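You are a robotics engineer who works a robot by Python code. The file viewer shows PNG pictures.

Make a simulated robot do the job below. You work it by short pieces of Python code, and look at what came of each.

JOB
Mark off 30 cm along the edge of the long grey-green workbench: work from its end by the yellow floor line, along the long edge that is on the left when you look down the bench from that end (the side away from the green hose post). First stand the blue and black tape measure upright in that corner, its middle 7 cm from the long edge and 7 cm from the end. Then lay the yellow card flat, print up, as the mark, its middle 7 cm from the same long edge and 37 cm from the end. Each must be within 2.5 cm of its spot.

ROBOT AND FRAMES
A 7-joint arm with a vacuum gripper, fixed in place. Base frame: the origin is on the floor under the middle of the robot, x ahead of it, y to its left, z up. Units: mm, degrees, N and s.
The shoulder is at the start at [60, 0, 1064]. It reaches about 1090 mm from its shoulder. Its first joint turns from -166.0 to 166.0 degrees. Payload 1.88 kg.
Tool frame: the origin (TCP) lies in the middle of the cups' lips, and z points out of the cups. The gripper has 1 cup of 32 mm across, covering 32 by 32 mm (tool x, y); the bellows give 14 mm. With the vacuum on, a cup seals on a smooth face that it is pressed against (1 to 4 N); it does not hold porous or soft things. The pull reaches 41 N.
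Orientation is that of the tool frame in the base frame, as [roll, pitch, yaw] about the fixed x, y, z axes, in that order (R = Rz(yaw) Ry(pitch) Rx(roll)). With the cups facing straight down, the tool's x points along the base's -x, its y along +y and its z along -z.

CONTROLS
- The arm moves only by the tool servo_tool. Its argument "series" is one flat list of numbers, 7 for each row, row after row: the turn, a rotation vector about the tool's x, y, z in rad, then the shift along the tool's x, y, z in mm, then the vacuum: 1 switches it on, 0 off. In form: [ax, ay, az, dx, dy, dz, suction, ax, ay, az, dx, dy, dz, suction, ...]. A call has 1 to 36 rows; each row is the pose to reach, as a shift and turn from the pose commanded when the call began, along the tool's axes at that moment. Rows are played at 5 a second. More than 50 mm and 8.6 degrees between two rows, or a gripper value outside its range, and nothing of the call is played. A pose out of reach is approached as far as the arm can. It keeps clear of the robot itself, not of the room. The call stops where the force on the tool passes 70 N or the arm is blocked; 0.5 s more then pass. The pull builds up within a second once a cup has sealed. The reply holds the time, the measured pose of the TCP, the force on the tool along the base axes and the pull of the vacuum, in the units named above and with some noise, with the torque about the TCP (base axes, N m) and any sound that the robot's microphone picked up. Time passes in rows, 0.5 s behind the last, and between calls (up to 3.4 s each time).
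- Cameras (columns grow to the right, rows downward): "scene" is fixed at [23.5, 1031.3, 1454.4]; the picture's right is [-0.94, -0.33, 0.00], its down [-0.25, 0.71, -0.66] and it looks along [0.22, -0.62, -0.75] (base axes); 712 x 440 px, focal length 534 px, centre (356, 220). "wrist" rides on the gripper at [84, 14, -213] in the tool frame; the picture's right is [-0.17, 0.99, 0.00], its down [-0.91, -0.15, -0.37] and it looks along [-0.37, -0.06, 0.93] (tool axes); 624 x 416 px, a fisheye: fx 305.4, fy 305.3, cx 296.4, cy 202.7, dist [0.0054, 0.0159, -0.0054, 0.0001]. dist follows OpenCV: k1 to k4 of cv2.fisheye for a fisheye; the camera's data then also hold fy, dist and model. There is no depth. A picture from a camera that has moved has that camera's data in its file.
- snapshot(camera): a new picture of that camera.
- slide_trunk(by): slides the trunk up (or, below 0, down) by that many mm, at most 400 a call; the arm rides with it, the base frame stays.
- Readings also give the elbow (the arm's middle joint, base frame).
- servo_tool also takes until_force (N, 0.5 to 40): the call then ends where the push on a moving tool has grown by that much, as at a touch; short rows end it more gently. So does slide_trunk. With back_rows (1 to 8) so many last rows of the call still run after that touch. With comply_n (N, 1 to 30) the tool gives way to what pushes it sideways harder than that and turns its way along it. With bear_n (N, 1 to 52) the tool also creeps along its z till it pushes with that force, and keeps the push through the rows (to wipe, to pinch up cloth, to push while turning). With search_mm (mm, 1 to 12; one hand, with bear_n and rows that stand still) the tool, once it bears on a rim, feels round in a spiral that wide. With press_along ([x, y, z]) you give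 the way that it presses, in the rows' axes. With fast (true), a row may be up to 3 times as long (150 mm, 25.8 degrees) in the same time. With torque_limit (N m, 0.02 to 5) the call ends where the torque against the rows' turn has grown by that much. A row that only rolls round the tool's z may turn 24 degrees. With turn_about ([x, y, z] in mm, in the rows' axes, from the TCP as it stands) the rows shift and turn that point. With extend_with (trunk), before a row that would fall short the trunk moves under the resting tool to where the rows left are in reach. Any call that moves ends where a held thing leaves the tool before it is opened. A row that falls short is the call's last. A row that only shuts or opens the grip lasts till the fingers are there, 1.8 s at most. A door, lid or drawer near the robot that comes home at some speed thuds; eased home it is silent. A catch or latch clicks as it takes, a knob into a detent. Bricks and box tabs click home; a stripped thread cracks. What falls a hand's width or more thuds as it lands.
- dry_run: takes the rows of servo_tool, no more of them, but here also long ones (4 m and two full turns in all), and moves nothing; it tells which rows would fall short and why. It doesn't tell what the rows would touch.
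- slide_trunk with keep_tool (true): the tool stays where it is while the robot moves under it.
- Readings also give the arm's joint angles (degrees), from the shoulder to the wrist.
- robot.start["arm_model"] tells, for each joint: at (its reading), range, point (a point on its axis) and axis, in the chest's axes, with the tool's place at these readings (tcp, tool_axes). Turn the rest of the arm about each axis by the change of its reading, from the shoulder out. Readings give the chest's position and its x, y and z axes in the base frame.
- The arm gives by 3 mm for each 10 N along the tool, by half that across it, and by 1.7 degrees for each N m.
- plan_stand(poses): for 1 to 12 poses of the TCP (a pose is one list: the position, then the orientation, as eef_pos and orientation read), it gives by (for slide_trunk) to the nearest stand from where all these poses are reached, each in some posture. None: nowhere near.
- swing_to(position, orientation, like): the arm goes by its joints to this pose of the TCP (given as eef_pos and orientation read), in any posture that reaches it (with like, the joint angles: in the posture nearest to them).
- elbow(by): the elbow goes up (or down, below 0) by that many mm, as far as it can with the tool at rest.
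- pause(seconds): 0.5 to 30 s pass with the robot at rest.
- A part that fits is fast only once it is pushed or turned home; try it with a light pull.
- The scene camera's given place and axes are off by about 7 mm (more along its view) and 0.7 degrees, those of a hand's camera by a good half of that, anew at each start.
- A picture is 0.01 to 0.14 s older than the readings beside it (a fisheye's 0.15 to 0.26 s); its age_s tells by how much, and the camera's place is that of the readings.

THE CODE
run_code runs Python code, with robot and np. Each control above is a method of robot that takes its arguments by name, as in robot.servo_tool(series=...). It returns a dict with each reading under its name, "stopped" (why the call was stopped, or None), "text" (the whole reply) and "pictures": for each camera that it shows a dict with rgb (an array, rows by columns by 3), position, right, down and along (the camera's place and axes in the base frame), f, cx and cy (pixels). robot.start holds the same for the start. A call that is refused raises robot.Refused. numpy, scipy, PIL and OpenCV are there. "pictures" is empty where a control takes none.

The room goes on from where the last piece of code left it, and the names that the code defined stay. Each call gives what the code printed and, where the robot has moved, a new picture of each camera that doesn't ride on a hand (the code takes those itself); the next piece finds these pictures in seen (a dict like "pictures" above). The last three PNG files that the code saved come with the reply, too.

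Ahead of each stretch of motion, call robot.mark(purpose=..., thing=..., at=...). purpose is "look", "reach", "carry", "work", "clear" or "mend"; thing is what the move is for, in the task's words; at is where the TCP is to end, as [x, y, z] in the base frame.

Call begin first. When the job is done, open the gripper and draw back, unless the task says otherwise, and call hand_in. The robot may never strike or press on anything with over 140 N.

Request:
begin()

```text
The code runs in /workdir/runs/start0.
time_s: 0.0
eef_pos: [85.3, 454.6, 1000.3]
orientation: [-179.9, -0.1, -179.9]
wrist_force: [0.4, 0.8, 0.4]
moment: [0.02, 0.0, 0.01]
pull: 0.0
joint angles: [-86.9, -5.1, 26.2, 93.8, -21.7, 76.9, 65.2]
elbow: [67.6, 91.3, 1431.1]
trunk travel left (down, up): [-507.0, 83.0]
chest position: [-0.4, 1.7, 1063.9]
chest axes: [[1.0, 0.0, 0.0004], [0.0, 1.0, -0.001], [-0.0004, 0.001, 1.0]]
at 0 s; pictures: scene
```

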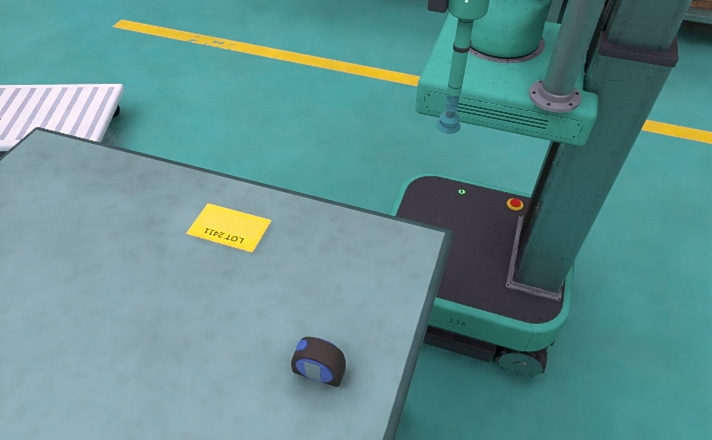

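```python
from PIL import Image
import cv2
print({k:v for k,v in robot.start.items() if k!='pictures'})
s=robot.snapshot(camera='scene'); w=robot.snapshot(camera='wrist')
S0=s['pictures']['scene']; W0=w['pictures']['wrist']
for p in (S0,W0): print({k:v for k,v in p.items() if k!='rgb'})
Image.fromarray(S0['rgb']).resize((1424,880),Image.LANCZOS).save('s0.png')
Image.fromarray(W0['rgb']).resize((1248,832),Image.LANCZOS).save('w0.png')
```

```text
{'stopped': None, 'text': 'time_s: 0.0\neef_pos: [85.3, 454.6, 1000.3]\norientation: [-179.9, -0.1, -179.9]\nwrist_force: [0.4, 0.8, 0.4]\nmoment: [0.02, 0.0, 0.01]\npull: 0.0\njoint angles: [-86.9, -5.1, 26.2, 93.8, -21.7, 76.9, 65.2]\nelbow: [67.6, 91.3, 1431.1]\ntrunk travel left (down, up): [-507.0, 83.0]\nchest position: [-0.4, 1.7, 1063.9]\nchest axes: [[1.0, 0.0, 0.0004], [0.0, 1.0, -0.001], [-0.0004, 0.001, 1.0]]', 'time_s': 0.0, 'eef_pos': [85.3, 454.6, 1000.3], 'orientation': [-179.9, -0.1, -179.9], 'wrist_force': [0.4, 0.8, 0.4], 'moment': [0.02, 0.0, 0.01], 'pull': 0.0, 'joint angles': [-86.9, -5.1, 26.2, 93.8, -21.7, 76.9, 65.2], 'elbow': [67.6, 91.3, 1431.1], 'trunk travel left (down, up)': [-507.0, 83.0], 'chest position': [-0.4, 1.7, 1063.9], 'chest axes': [[1.0, 0.0, 0.0004], [0.0, 1.0, -0.001], [-0.0004, 0.001, 1.0]], 'arm_model': {'at': [-86.87, -5.12, 26.19, 93.79, -21.65, 76.88, 65.22], 'range': [[-164.0, 164.0], [-84.0, 118.0], [-26.0, 95.0], [2.0, 147.0], [-164.0, 164.0], [-164.0, 164.0], [-172.0, 172.0]], 'point': [[60.3, -0.9, -172.5], [60.4, -1.1, 0.6], [59.5, -19.0, 198.0], [65.5, 88.8, 368.9], [72.5, 216.3, 353.5], [85.3, 452.1, 244.4], [85.3, 452.1, 174.4]], 'axis': [[-0.0004, 0.001, -1.0], [-0.9985, 0.0546, 0.0004], [-0.9985, 0.0546, 0.0004], [-0.9985, 0.0546, 0.0004], [0.0494, 0.9065, -0.4194], [-0.7864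, 0.3635, -0.4995], [-0.0004, 0.0011, -1.0]], 'slides': [False, False, False, False, False, False, False], 'tcp': [85.2, 452.4, -61.6], 'tool_axes': [[-1.0, 0.0, 0.0004], [0.0, 1.0, 0.0011], [-0.0004, 0.0011, -1.0]]}}
{'position': array([  23.5, 1031.3, 1454.4]), 'right': array([-0.9431, -0.3324,  0.    ]), 'down': array([-0.249 ,  0.7065, -0.6625]), 'along': array([ 0.2202, -0.6248, -0.7491]), 'f': 534.4, 'cx': 356.0, 'cy': 220.0, 'age_s': 0.062}
{'position': array([4.0000e-01, 4.6870e+02, 1.2129e+03]), 'right': array([ 0.1659,  0.9862, -0.0012]), 'down': array([ 0.9147, -0.1535,  0.3739]), 'along': array([ 0.3686, -0.0632, -0.9275]), 'f': 305.4, 'cx': 296.4, 'cy': 202.7, 'fy': 305.3, 'dist': array([ 0.0054,  0.0159, -0.0054,  0.0001]), 'model': 'fisheye', 'age_s': 0.216}
at 0 s; pictures: s0.png, w0.png
```

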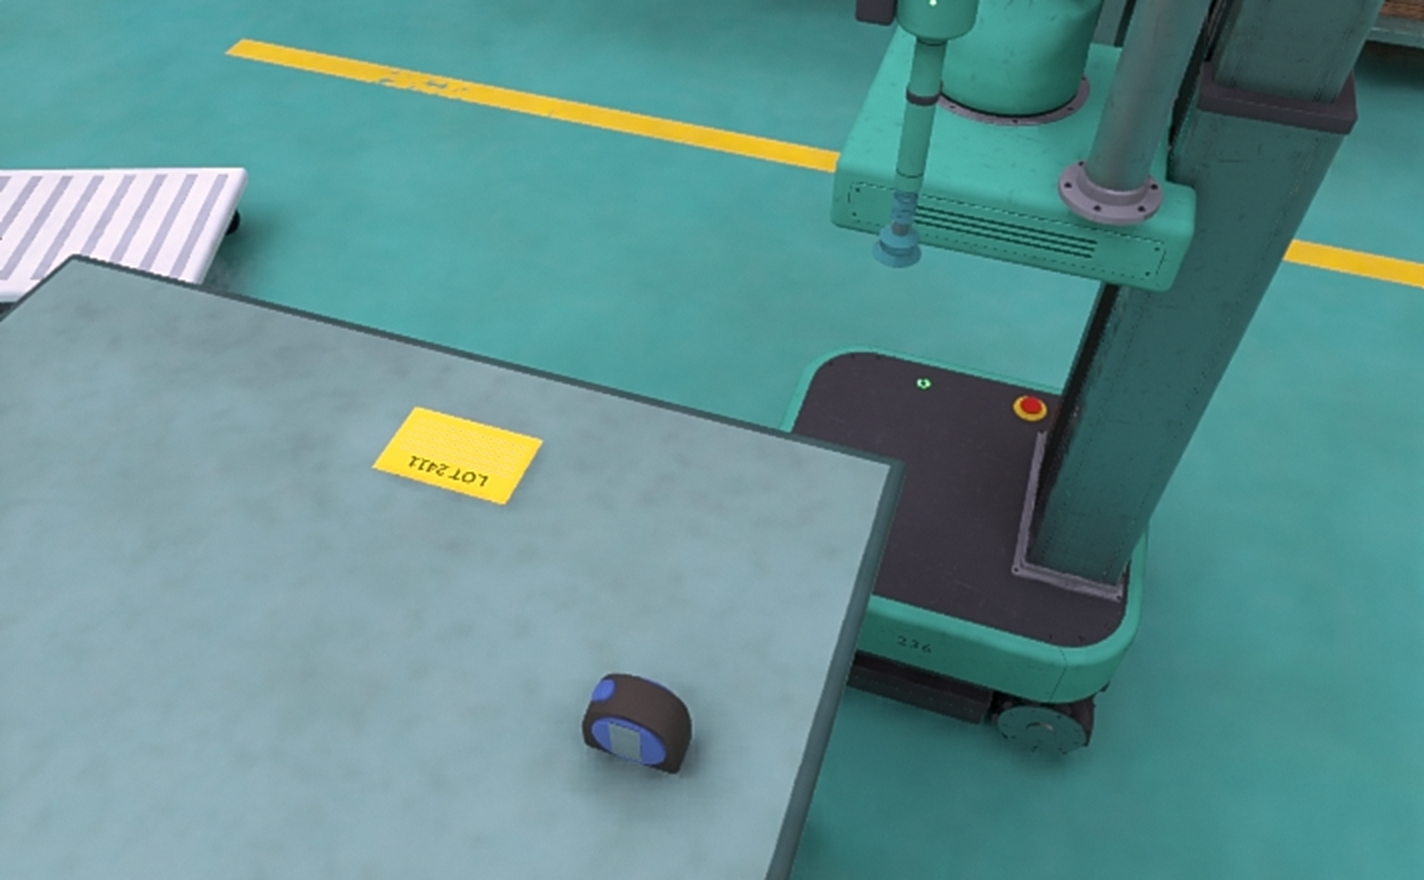

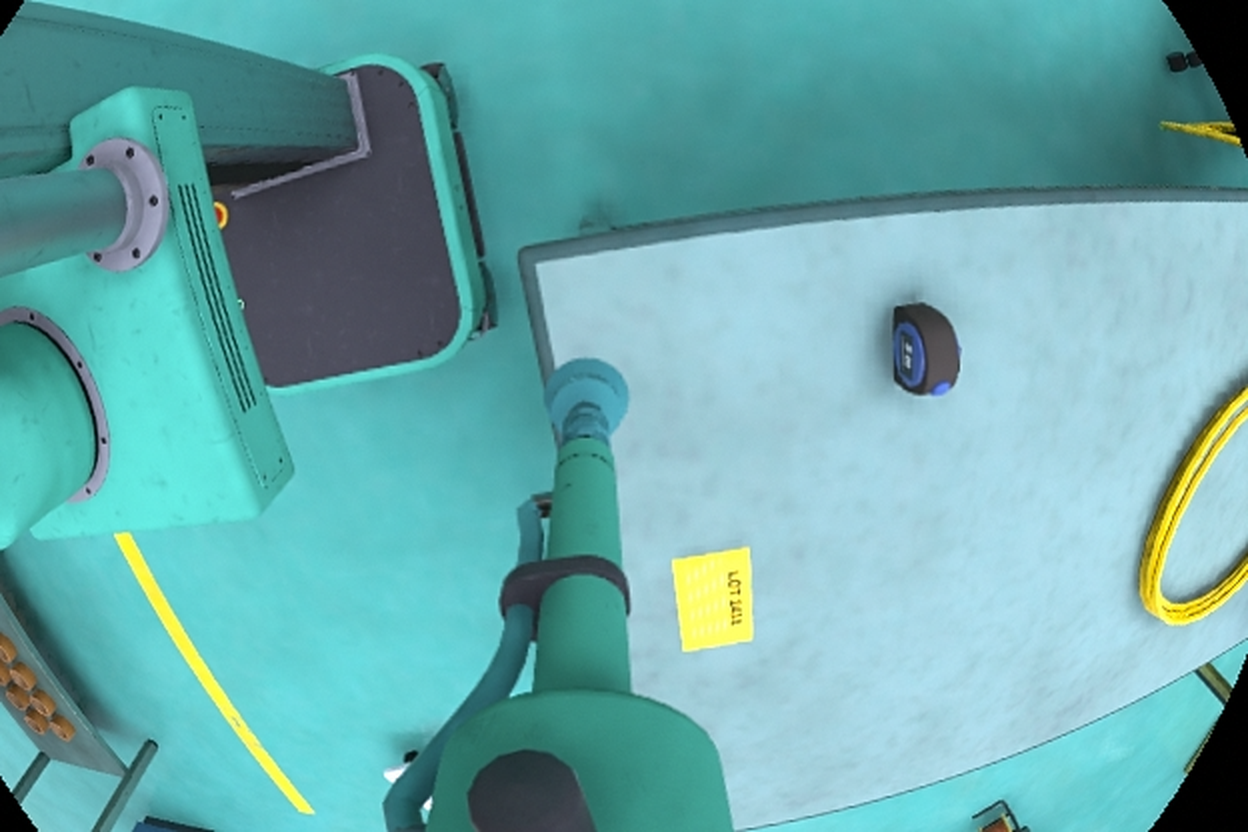

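```python
def crop(p,box,k,name):
    im=Image.fromarray(p['rgb']).crop(box); im=im.resize((im.width*k,im.height*k),Image.BICUBIC); im.save(name); return im
def ray(p,u,v):
    if p.get('model')=='fisheye':
        x=(u-p['cx'])/p['f']; y=(v-p['cy'])/p['fy']; td=np.hypot(x,y); k=p['dist']; t=td
        for _ in range(20):
            t=t-(t*(1+k[0]*t**2+k[1]*t**4+k[2]*t**6+k[3]*t**8)-td)/(1+3*k[0]*t**2+5*k[1]*t**4+7*k[2]*t**6+9*k[3]*t**8)
        d=np.array([np.sin(t)*x/td,np.sin(t)*y/td,np.cos(t)])
    else:
        d=np.array([(u-p['cx'])/p['f'],(v-p['cy'])/p['f'],1.])
    r=d[0]*np.array(p['right'])+d[1]*np.array(p['down'])+d[2]*np.array(p['along'])
    return np.array(p['position'],float), r/np.linalg.norm(r)
def proj(p,X):
    X=np.asarray(X,float); d=X-np.array(p['position']); x=d@p['right']; y=d@p['down']; z=d@p['along']
    if p.get('model')=='fisheye':
        r=np.hypot(x,y); t=np.arctan2(r,z); k=p['dist']; td=t*(1+k[0]*t**2+k[1]*t**4+k[2]*t**6+k[3]*t**8)
        return np.stack([p['cx']+p['f']*td*x/r,p['cy']+p['fy']*td*y/r],-1)
    return np.stack([p['cx']+p['f']*x/z,p['cy']+p['f']*y/z],-1)
def onz(p,u,v,z):
    o,r=ray(p,u,v); return o+r*(z-o[2])/r[2]
def tri(*obs):
    A=np.zeros((3,3)); b=np.zeros(3); rs=[]
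    for p,u,v in obs:
        o,r=ray(p,u,v); M=np.eye(3)-np.outer(r,r); A+=M; b+=M@o; rs.append((o,M))
    X=np.linalg.solve(A,b); return X,[float(np.linalg.norm(M@(X-o))) for o,M in rs]
crop(S0,(275,320,365,400),12,'a.png'); crop(W0,(425,135,505,215),12,'b.png'); crop(W0,(444,0,624,416),3,'c.png')
np.set_printoptions(precision=1,suppress=True)
h=lambda a:(a+0.5)/2-0.5
for n,a,b in [('corner in',(890,465),(536,263)),('corner out',(905,461),(520,249)),('c1',(416,407),(683,651)),('c2',(543,440),(672,559)),('c3',(505,504),(750,547)),('c4',(373,467),(753,640))]:
    print(n,tri((S0,h(a[0]),h(a[1])),(W0,h(b[0]),h(b[1]))))
```

```text
corner in (array([ 70.3, 411.7, 739.3]), [7.3826684452316185, 7.382668445231632])
corner out (array([ 58.1, 401.3, 737.8]), [8.25865064140133, 8.258650641401307])
c1 (array([504.9, 483. , 727.8]), [6.267718671043365, 6.267718671043246])
c2 (array([373.1, 483. , 730.3]), [7.6449111168893555, 7.644911116889198])
c3 (array([371.5, 561.2, 732.8]), [7.022360046643418, 7.022360046643277])
c4 (array([501.9, 561.7, 731.4]), [5.8833535427902435, 5.883353542790224])
at 0 s; pictures: a.png, b.png, c.png
```

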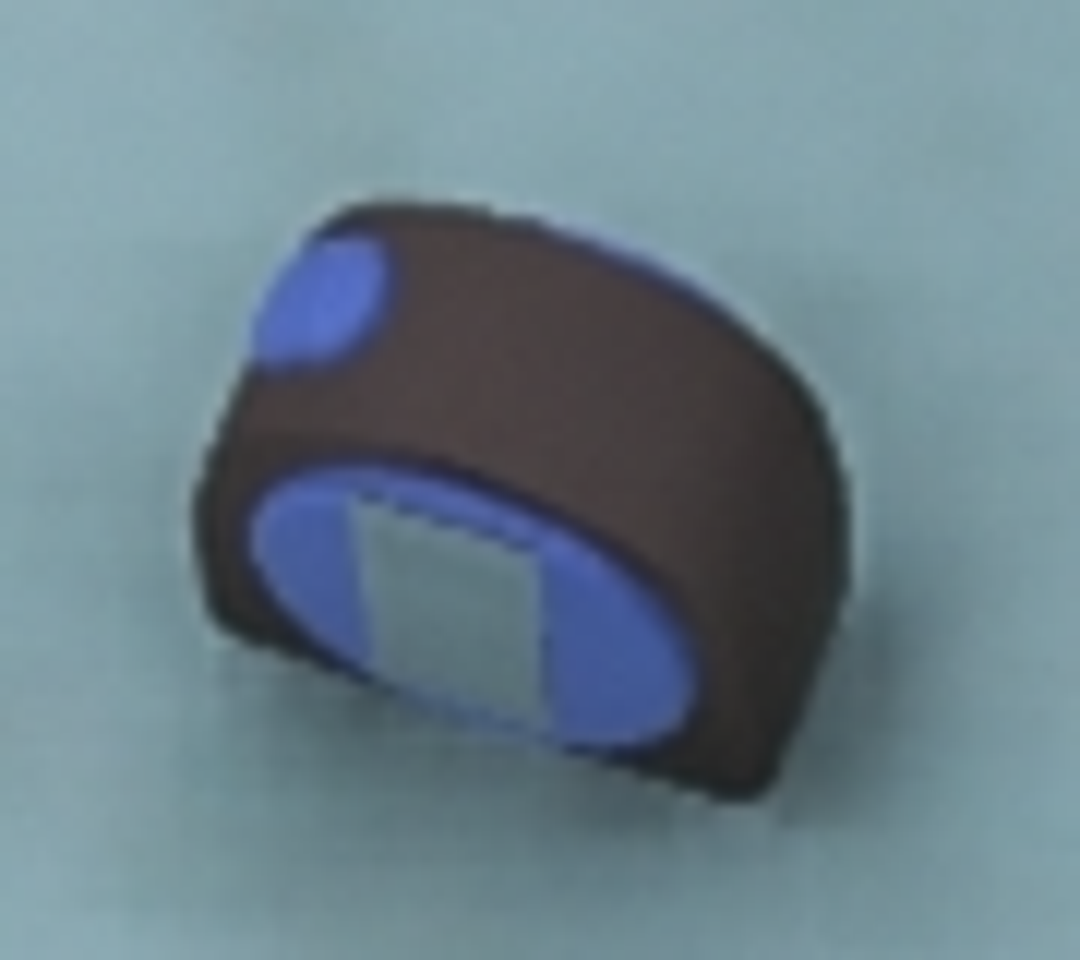

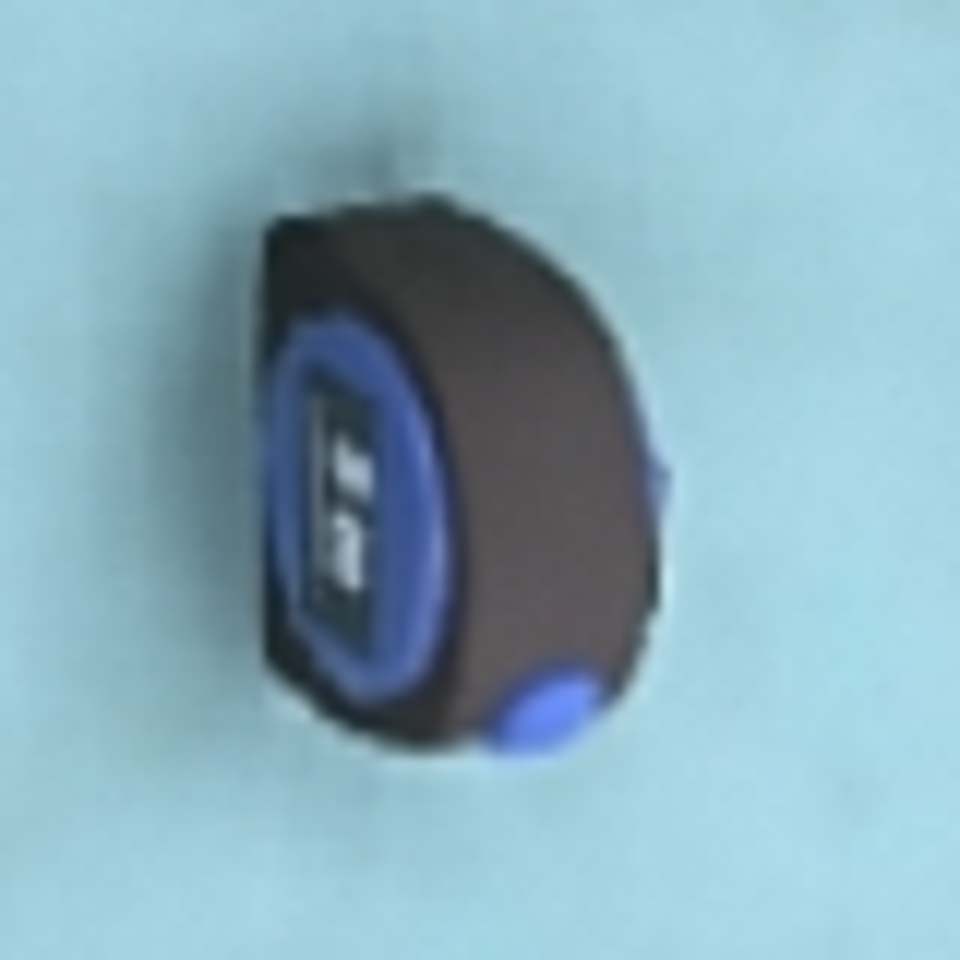

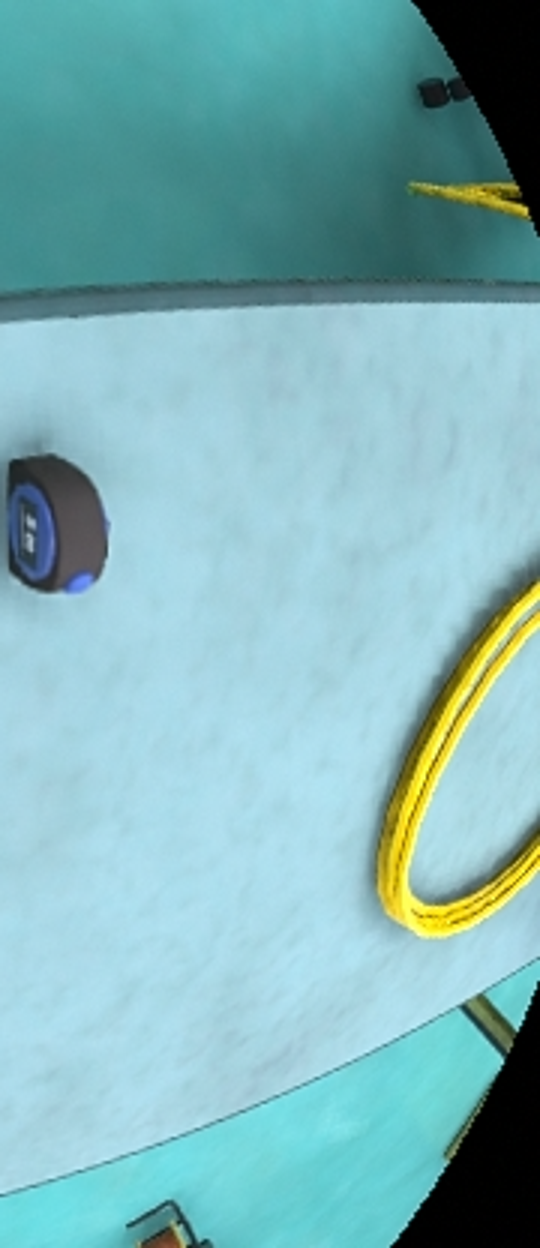

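```python
def topdown(p,z,xr,yr,res):
    xs=np.arange(xr[0],xr[1],res); ys=np.arange(yr[1],yr[0],-res)
    X,Y=np.meshgrid(xs,ys); P=np.stack([X,Y,np.full_like(X,z,dtype=float)],-1)
    uv=proj(p,P).astype(np.float32)
    return cv2.remap(p['rgb'],uv[...,0],uv[...,1],cv2.INTER_CUBIC)
def avg(cam,n=6):
    ps=[robot.snapshot(camera=cam)['pictures'][cam] for _ in range(n)]
    p=dict(ps[-1]); p['rgb']=np.mean([q['rgb'].astype(float) for q in ps],0).round().astype(np.uint8)
    for k in ('position','right','down','along'): p[k]=np.mean([q[k] for q in ps],0)
    return p
S0=avg('scene'); W0=avg('wrist')
Image.fromarray(topdown(W0,735,(-400,1400),(200,1900),2.)).save('a.png')
crop(S0,(356,0,712,260),4,'b.png'); crop(W0,(0,0,340,290),4,'c.png')
print(proj(S0,[85.3,454.6,1000.3]),proj(W0,[85.3,454.6,1000.3]))
print(onz(S0,38,128,735))
```

```text
[455.8 128.7] [297.  203.1]
[957.3 409.8 735. ]
at 0 s; pictures: a.png, b.png, c.png
```

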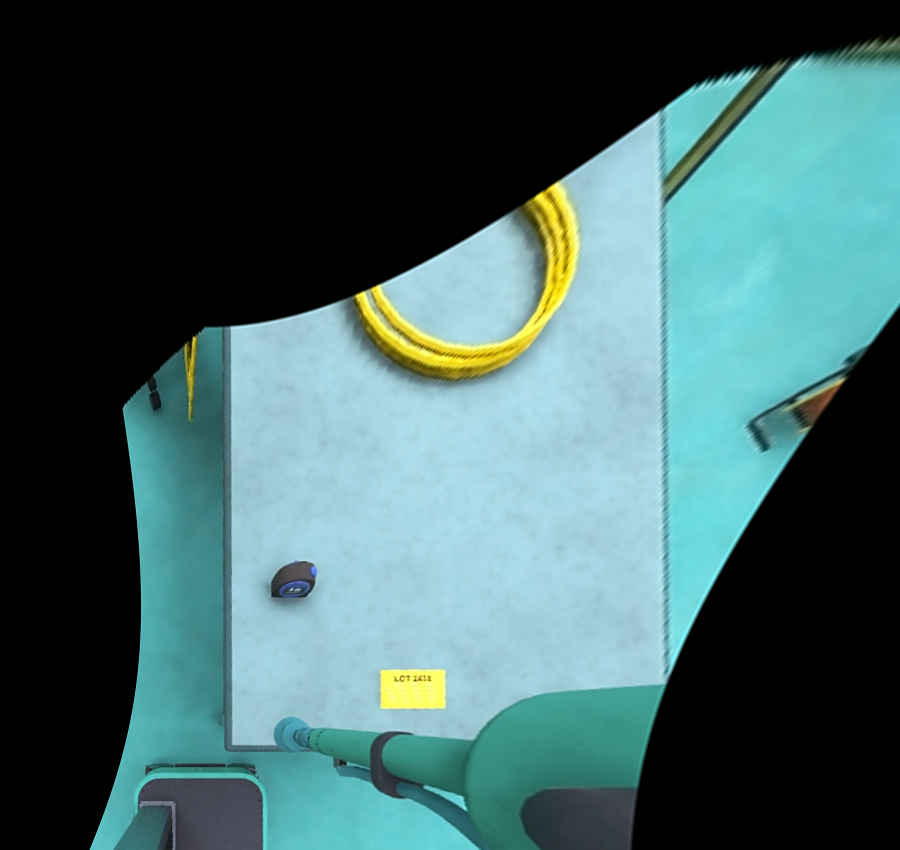

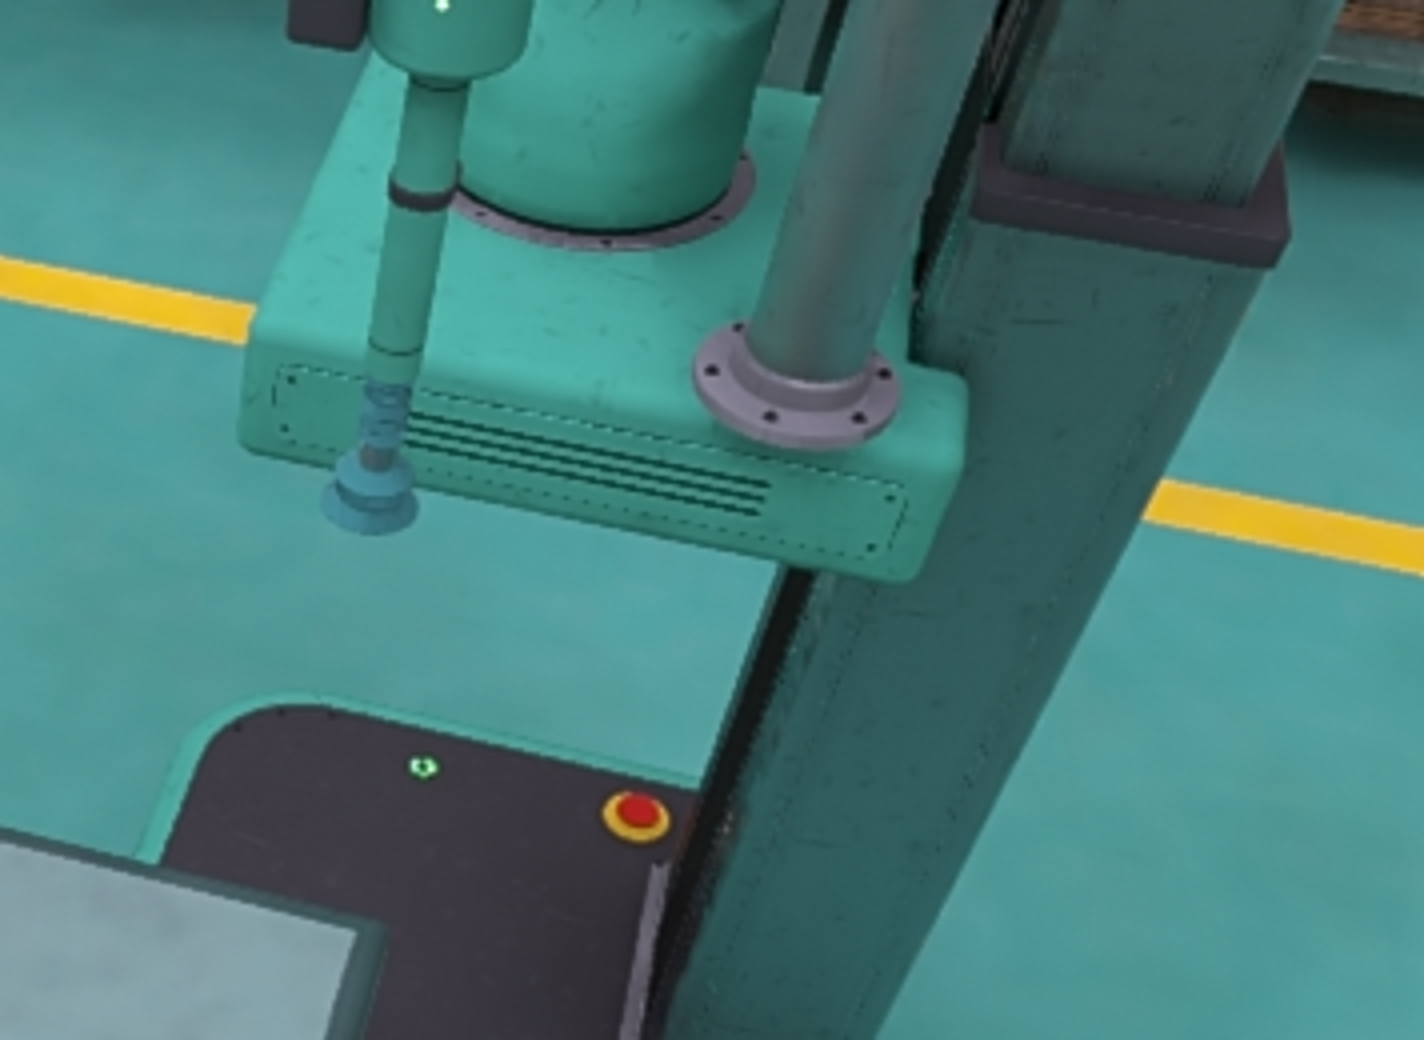

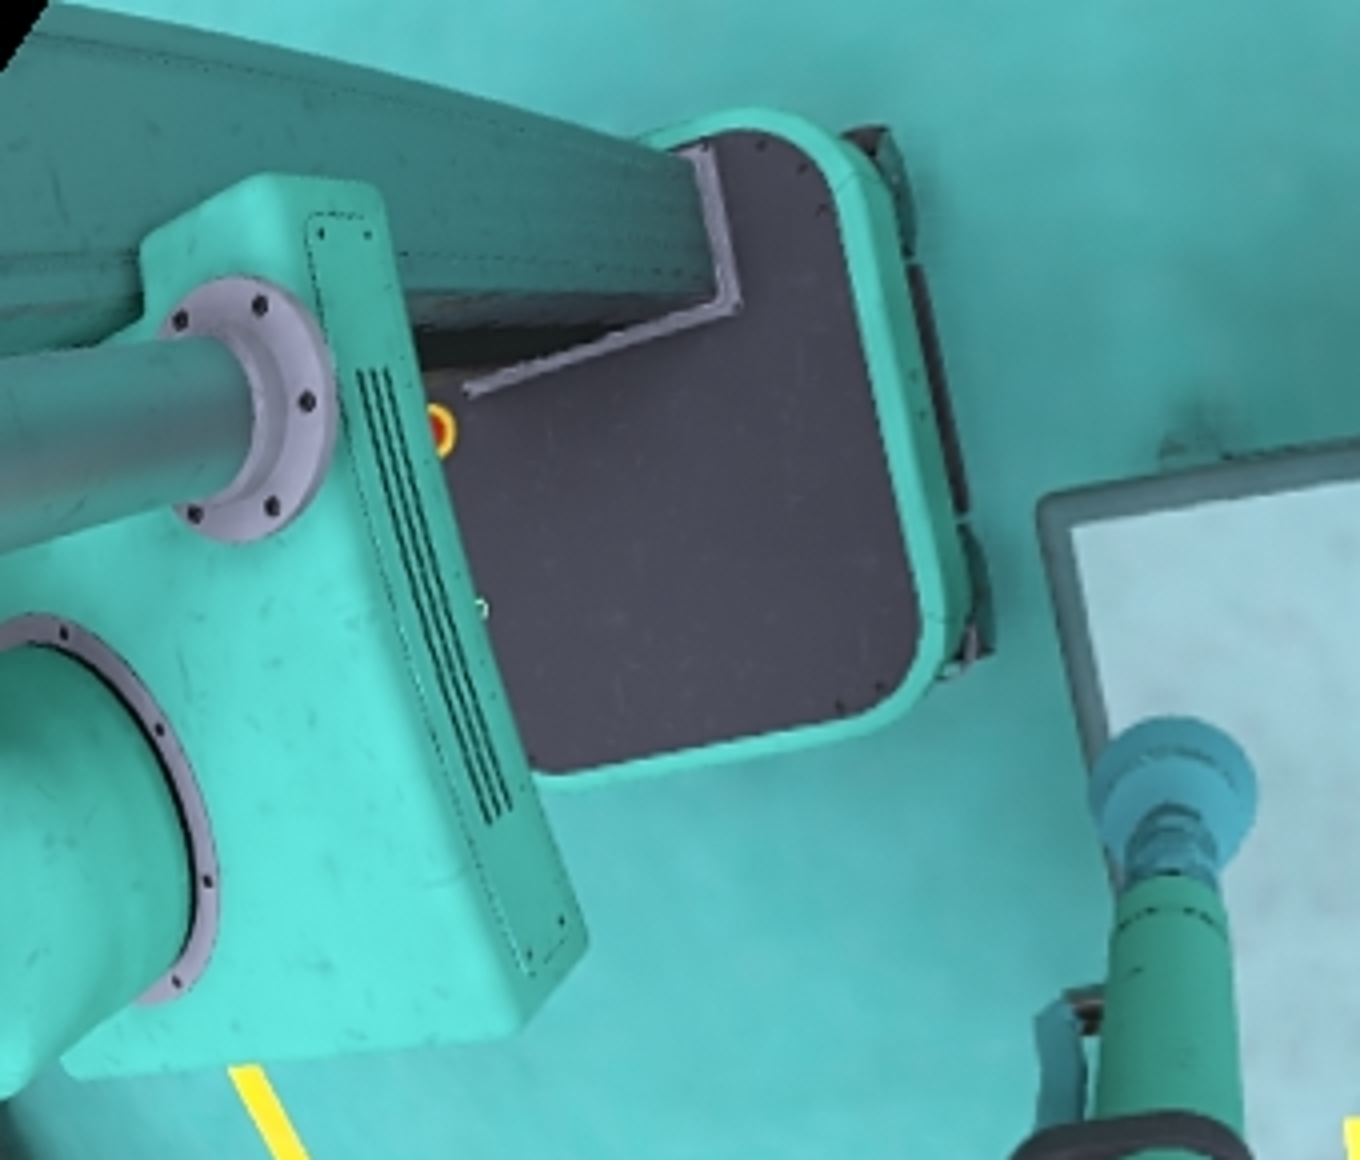

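```python
def sheet(items,name,k=8,sz=(100,70),cols=2):
    rows=(len(items)+cols-1)//cols
    im=Image.new('RGB',(sz[0]*k*cols,sz[1]*k*rows))
    for i,(p,x,y) in enumerate(items):
        im.paste(Image.fromarray(p['rgb']).crop((x,y,x+sz[0],y+sz[1])).resize((sz[0]*k,sz[1]*k),Image.BICUBIC),((i%cols)*sz[0]*k,(i//cols)*sz[1]*k))
    im.save(name)
sheet([(S0,180,190),(W0,310,265),(S0,400,90),(W0,245,165)],'a.png',k=7)
sheet([(S0,0,100),(S0,80,0),(W0,100,346),(W0,230,100)],'b.png',k=7)
```

```text
at 0 s; pictures: a.png, b.png
```

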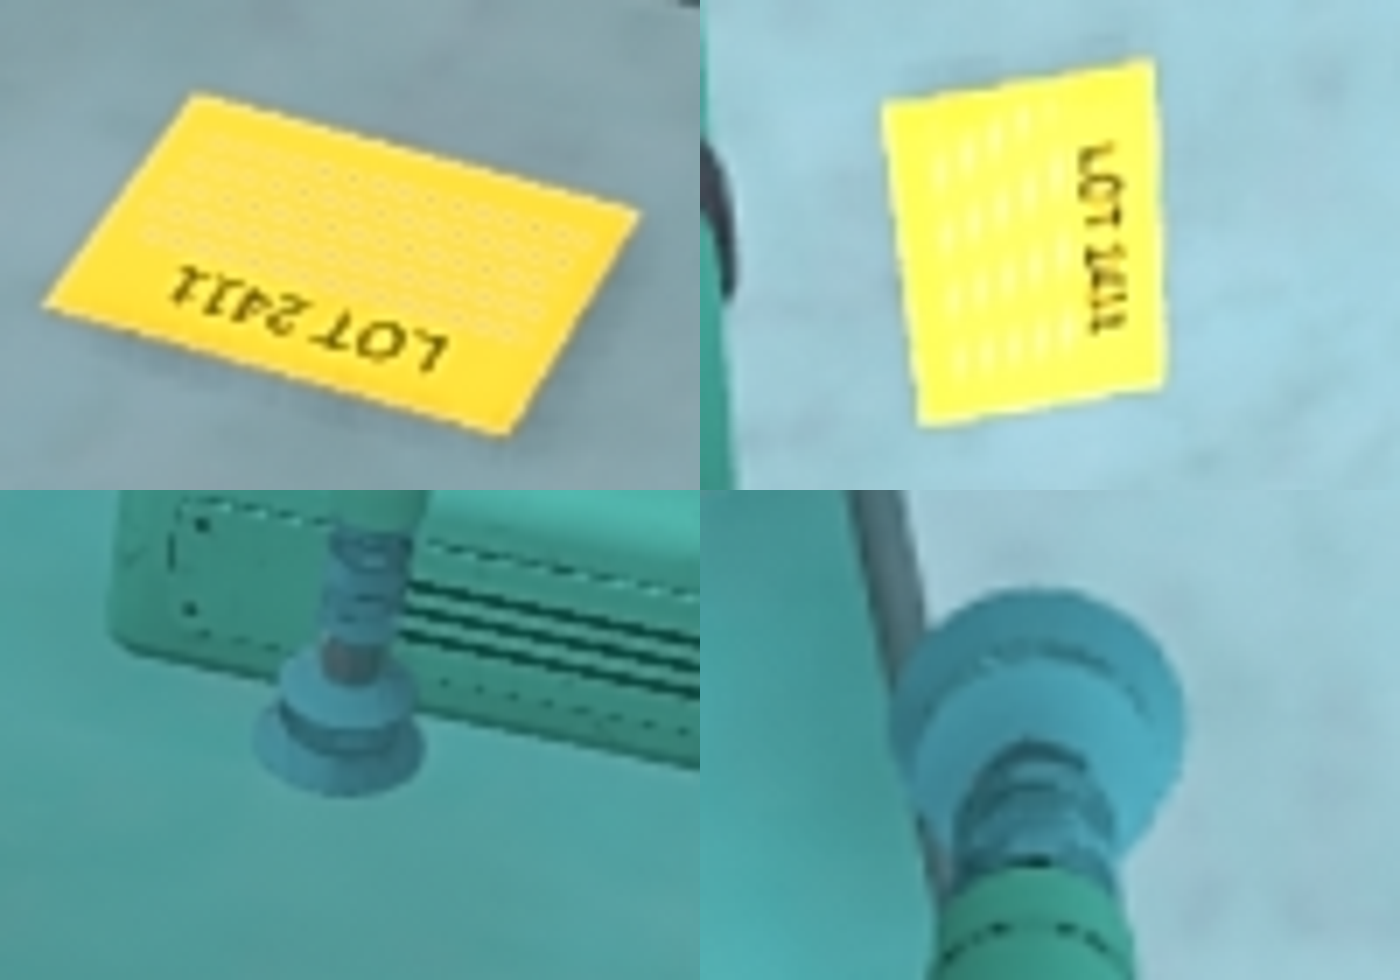

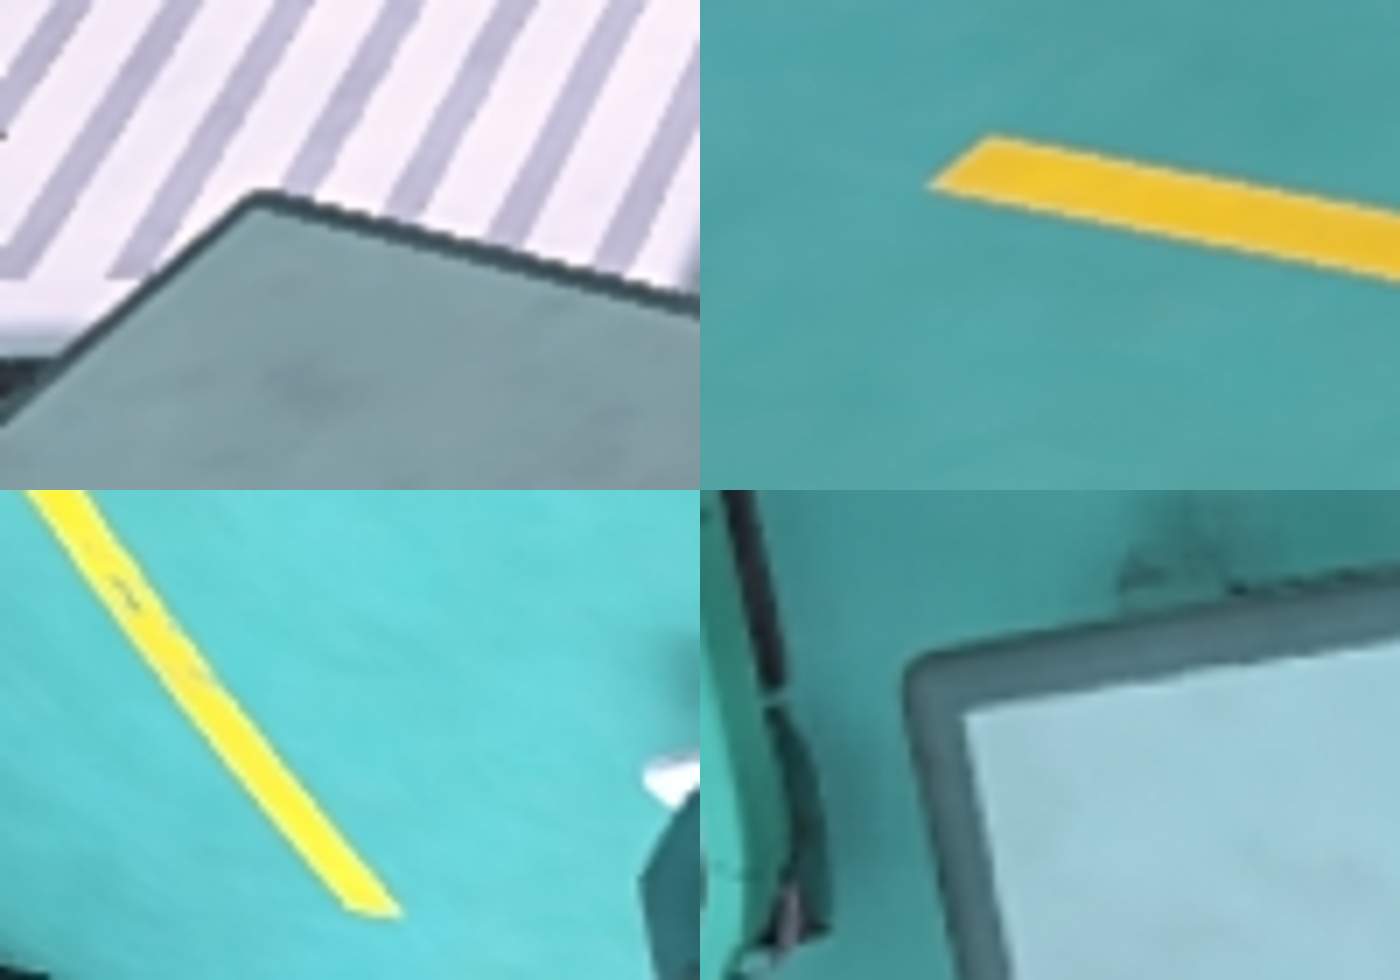

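```python
from scipy.optimize import least_squares
from scipy.spatial.transform import Rotation as Rot
def corr(p,c):
    q=dict(p); R=np.stack([p['right'],p['down'],p['along']],1)
    U,_,Vt=np.linalg.svd(R); R=U@Vt
    q['position']=np.array(p['position'])+R@c[:3]; R2=R@Rot.from_rotvec(np.radians(c[3:6])).as_matrix()
    q['right'],q['down'],q['along']=R2.T; return q
sb=lambda x,y:(356+x/4,y/4); wc=lambda x,y:(x/4,y/4)
t7=lambda x0,y0,x,y:(x0+(x%700)/7,y0+(y%490)/7)
pics={'S0':S0,'W0':W0}
obs={}
def add(n,pic,uv): obs.setdefault(n,{})[pic]=uv
for n,a,b in [('b1',(738,327),(195,514)),('b2',(711,371),(272,506)),('b3',(770,416),(307,401)),('b4',(859,417),(260,305)),('b5',(884,373),(180,320)),
 ('p1',(291,380),(529,957)),('p2',(284,428),(562,920)),('p3',(889,498),(321,233)),('p4',(871,547),(368,234)),
 ('a1',(481,214),(208,881)),('a2',(606,243),(160,729)),('a3',(717,217),(64,633)),('led',(424,767),(479,608)),('cin',(358,932),(1071,527)),('plate',(659,862),(468,390))]:
    add(n,'S0',sb(*a)); add(n,'W0',wc(*b))
for n,a,b in [('c1',(194,91),(921,429)),('c2',(643,212),(882,103)),('c3',(507,438),(1153,59)),('c4',(41,305),(1166,386))]:
    add(n,'S0',t7(180,190,*a)); add(n,'W0',t7(310,265,*b))
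add('f1','S0',t7(80,0,991,135)); add('f1','W0',t7(100,346,347,909)); add('f2','S0',t7(80,0,926,187)); add('f2','W0',t7(100,346,405,918))
known=[('S0',t7(400,90,339,745),np.array([85.3,454.6,1000.3])),('W0',t7(245,165,1038,724),np.array([85.3,454.6,1000.3]))]
extra=[]
def BA(verbose=True):
    names=list(obs)
    X0=[tri(*[(pics[k],*uv) for k,uv in obs[n].items()])[0] for n in names]
    def unpack(x):
        C={k:corr(p,x[:6] if k[0]=='S' else x[6:12]) for k,p in pics.items()}
        return C,dict(zip(names,x[13:].reshape(-1,3))),x[12]
    def f(x):
        C,P,zt=unpack(x)
        r=list(x[:3]/np.array([5,5,9]))+list(x[3:6]/0.6)+list(x[6:9]/3)+list(x[9:12]/0.4)
        for n in names:
            for k,uv in obs[n].items(): r+=list((proj(C[k],P[n])-uv)/0.5)
        for k,uv,X in known: r+=list((proj(C[k],X)-uv)/0.6)
        for n in ('c1','c2','c3','c4','cin'): r.append((P[n][2]-zt)/0.5)
        for n in ('f1','f2'): r.append(P[n][2]/1)
        for e in extra: r+=list(e(C,P,zt))
        return np.array(r)
    s=least_squares(f,np.r_[np.zeros(12),735,np.ravel(X0)],loss='soft_l1',x_scale='jac')
    C,P,zt=unpack(s.x)
    if verbose:
        print(np.round(s.x[:13],2).tolist(), 'sd z',np.sqrt(np.linalg.inv(s.jac.T@s.jac)[12,12]))
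        for n in names: print(n,P[n],[np.round(proj(C[k],P[n])-uv,1).tolist() for k,uv in obs[n].items()])
        for k,uv,X in known: print(k,proj(C[k],X)-uv)
    return C,P,zt,s.x[:12]
C,P,zt,cal=BA()
print(onz(C['S0'],*t7(0,100,258,205),zt), onz(C['W0'],*t7(230,100,897,657),zt-3))
```

```text
[4.34, 0.99, 5.52, -0.08, 0.47, 0.15, 2.49, 4.47, -3.68, 0.24, 0.06, 0.02, 744.71] sd z 2.908509604801014
b1 [-28.1 145.9 897.9] [[0.2, 0.0], [0.1, 0.1]]
b2 [-20.8 179.9 895.3] [[0.2, 0.0], [0.1, 0.1]]
b3 [-48.1 206.4 896.5] [[0.0, 0.0], [0.0, 0.0]]
b4 [-83.7 195.7 897.2] [[-0.2, 0.0], [-0.1, -0.1]]
b5 [-91.9 158.1 896.5] [[-0.2, 0.0], [-0.1, -0.1]]
p1 [160.5 198.7 861. ] [[-0.2, -0.2], [0.0, -0.2]]
p2 [159.9 199.7 833.7] [[0.3, 0.3], [-0.0, 0.3]]
p3 [-107.2  199.4  862.7] [[-0.0, 0.0], [-0.0, -0.0]]
p4 [-107.6  199.9  835.7] [[-0.1, 0.0], [-0.1, -0.1]]
a1 [ 98.8  80.9 891.5] [[0.0, 0.0], [-0.0, 0.0]]
a2 [ 38.3  86.4 891.5] [[-0.0, -0.0], [-0.0, -0.0]]
a3 [ -8.5  50.7 894.3] [[-0.1, -0.0], [-0.0, -0.1]]
led [  82.3 -172.4  273.7] [[0.0, 0.0], [0.0, 0.0]]
cin [ 64.6 415.3 744.7] [[-0.1, -0.2], [0.1, -0.1]]
plate [-100.9 -115.5  291.1] [[0.3, 0.0], [0.1, 0.3]]
c1 [486.3 487.6 744.7] [[-0.1, -0.1], [-0.0, -0.2]]
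c2 [358.8 487.7 744.7] [[0.1, 0.1], [0.0, 0.2]]
c3 [359.1 563.6 744.7] [[0.1, 0.0], [0.1, 0.2]]
c4 [485.6 564.  744.8] [[-0.1, 0.0], [-0.2, -0.2]]
f1 [ 2092.  -1131.7    -0. ] [[0.1, -0.0], [0.1, 0.1]]
f2 [ 2092.4 -1048.7     0. ] [[-0.1, -0.0], [-0.1, -0.3]]
S0 [ 0.2 -0.1]
W0 [0.1 0.1]
[921.6 419.1 744.7] [ 50.1 402.3 741.7]
at 0 s; pictures: none, as the robot has not moved
```

```python
ims=[]
for k in ('S0','W0'):
    im=topdown(C[k],zt,(20,320),(380,860),0.5).copy()
    for x in range(50,320,50): cv2.line(im,(int((x-20)*2),0),(int((x-20)*2),12),(255,0,0),1); cv2.putText(im,str(x),(int((x-20)*2),26),0,0.45,(255,0,0))
    for y in range(400,860,50): cv2.line(im,(0,int((860-y)*2)),(12,int((860-y)*2)),(255,0,0),1); cv2.putText(im,str(y),(14,int((860-y)*2)),0,0.45,(255,0,0))
    ims.append(im)
Image.fromarray(np.hstack(ims)).save('a.png')
ta=lambda x,y:(275+x/12,320+y/12); tb=lambda x,y:(425+x/12,135+y/12)
print('button',tri((C['S0'],*ta(320,302)),(C['W0'],*tb(545,712))))
print('bottom +y',onz(C['S0'],*ta(215,630),zt),onz(C['S0'],*ta(765,803),zt))
print('bottom -y',onz(C['W0'],*tb(265,222),zt),onz(C['W0'],*tb(265,660),zt))
crop(S0,(275,320,365,400),12,'b.png'); crop(W0,(425,135,505,215),12,'c.png')
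```

```text
button (array([198.5, 722.6, 804.5]), [0.3085917655227192, 0.3085917655228299])
bottom +y [210.5 737.4 744.7] [142.3 736.2 744.7]
bottom -y [142.8 708.5 744.7] [210.  708.3 744.7]
at 0 s; pictures: a.png, b.png, c.png
```

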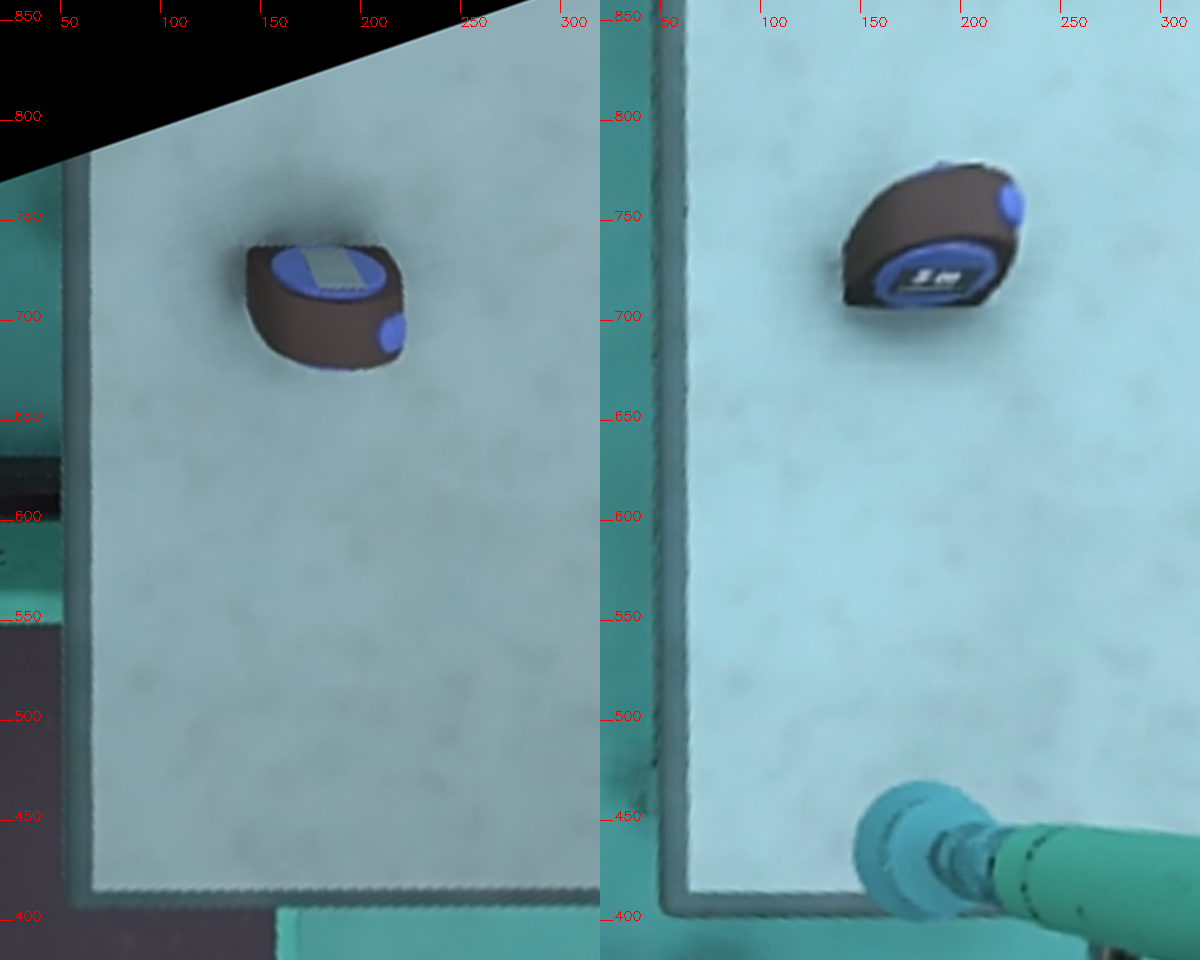

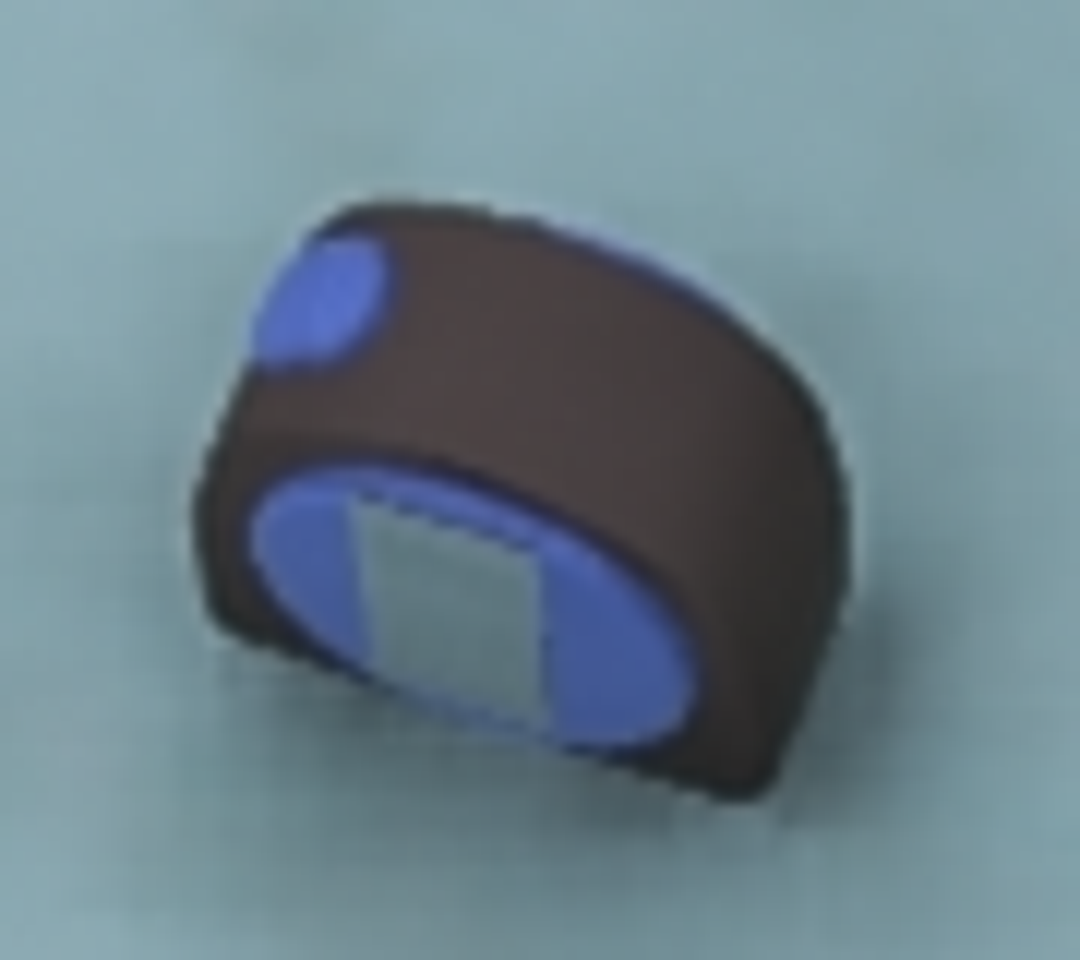

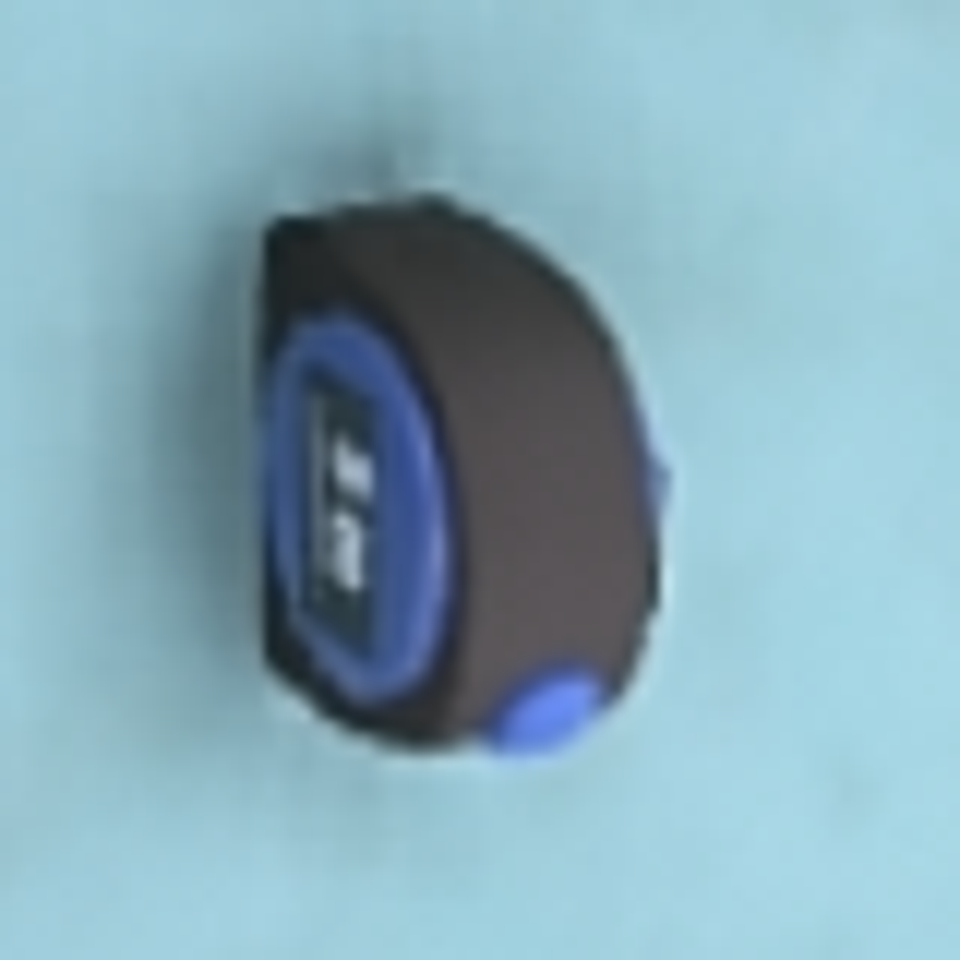

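```python
def sideview(p,y,xr=(125,225),zr=(735,835),res=1/6):
    xs=np.arange(xr[0],xr[1],res); zs=np.arange(zr[1],zr[0],-res)
    X,Z=np.meshgrid(xs,zs); uv=(proj(p,np.stack([X,np.full_like(X,y),Z],-1))-0.5).astype(np.float32)
    im=cv2.remap(p['rgb'],uv[...,0],uv[...,1],cv2.INTER_CUBIC).copy()
    for x in range(int(np.ceil(xr[0]/10)*10),xr[1],10): cv2.line(im,(int((x-xr[0])/res),0),(int((x-xr[0])/res),12),(255,0,0),1); cv2.putText(im,str(x),(int((x-xr[0])/res),26),0,0.45,(255,0,0))
    for z in range(int(np.ceil(zr[0]/10)*10),zr[1],10): cv2.line(im,(0,int((zr[1]-z)/res)),(12,int((zr[1]-z)/res)),(255,0,0),1); cv2.putText(im,str(z),(14,int((zr[1]-z)/res)),0,0.45,(255,0,0))
    return im
Image.fromarray(np.hstack([sideview(C['S0'],738.),sideview(C['W0'],707.)])).save('a.png')
def RR(o): return Rot.from_euler('xyz',o,degrees=True)
cmdP=np.array(robot.start['eef_pos']); cmdR=RR(robot.start['orientation'])
DOWN=RR([180,0,180])
def rows(poses,suc):
    out=[]
    for i,(p,R) in enumerate(poses):
        out+=list((cmdR.inv()*R).as_rotvec())+list(cmdR.inv().apply(np.array(p,float)-cmdP))+[suc[i] if hasattr(suc,'__len__') else suc]
    return [float(v) for v in out]
print(robot.dry_run(series=rows([(p,DOWN) for p in [(175,722,860),(175,722,800),(121,472,850),(121,472,800),(422,526,800),(422,526,738),(121,772,790),(121,772,738)]],0))['text'])
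```

```text
every row is in reach
at 0 s; pictures: scene, a.png
```

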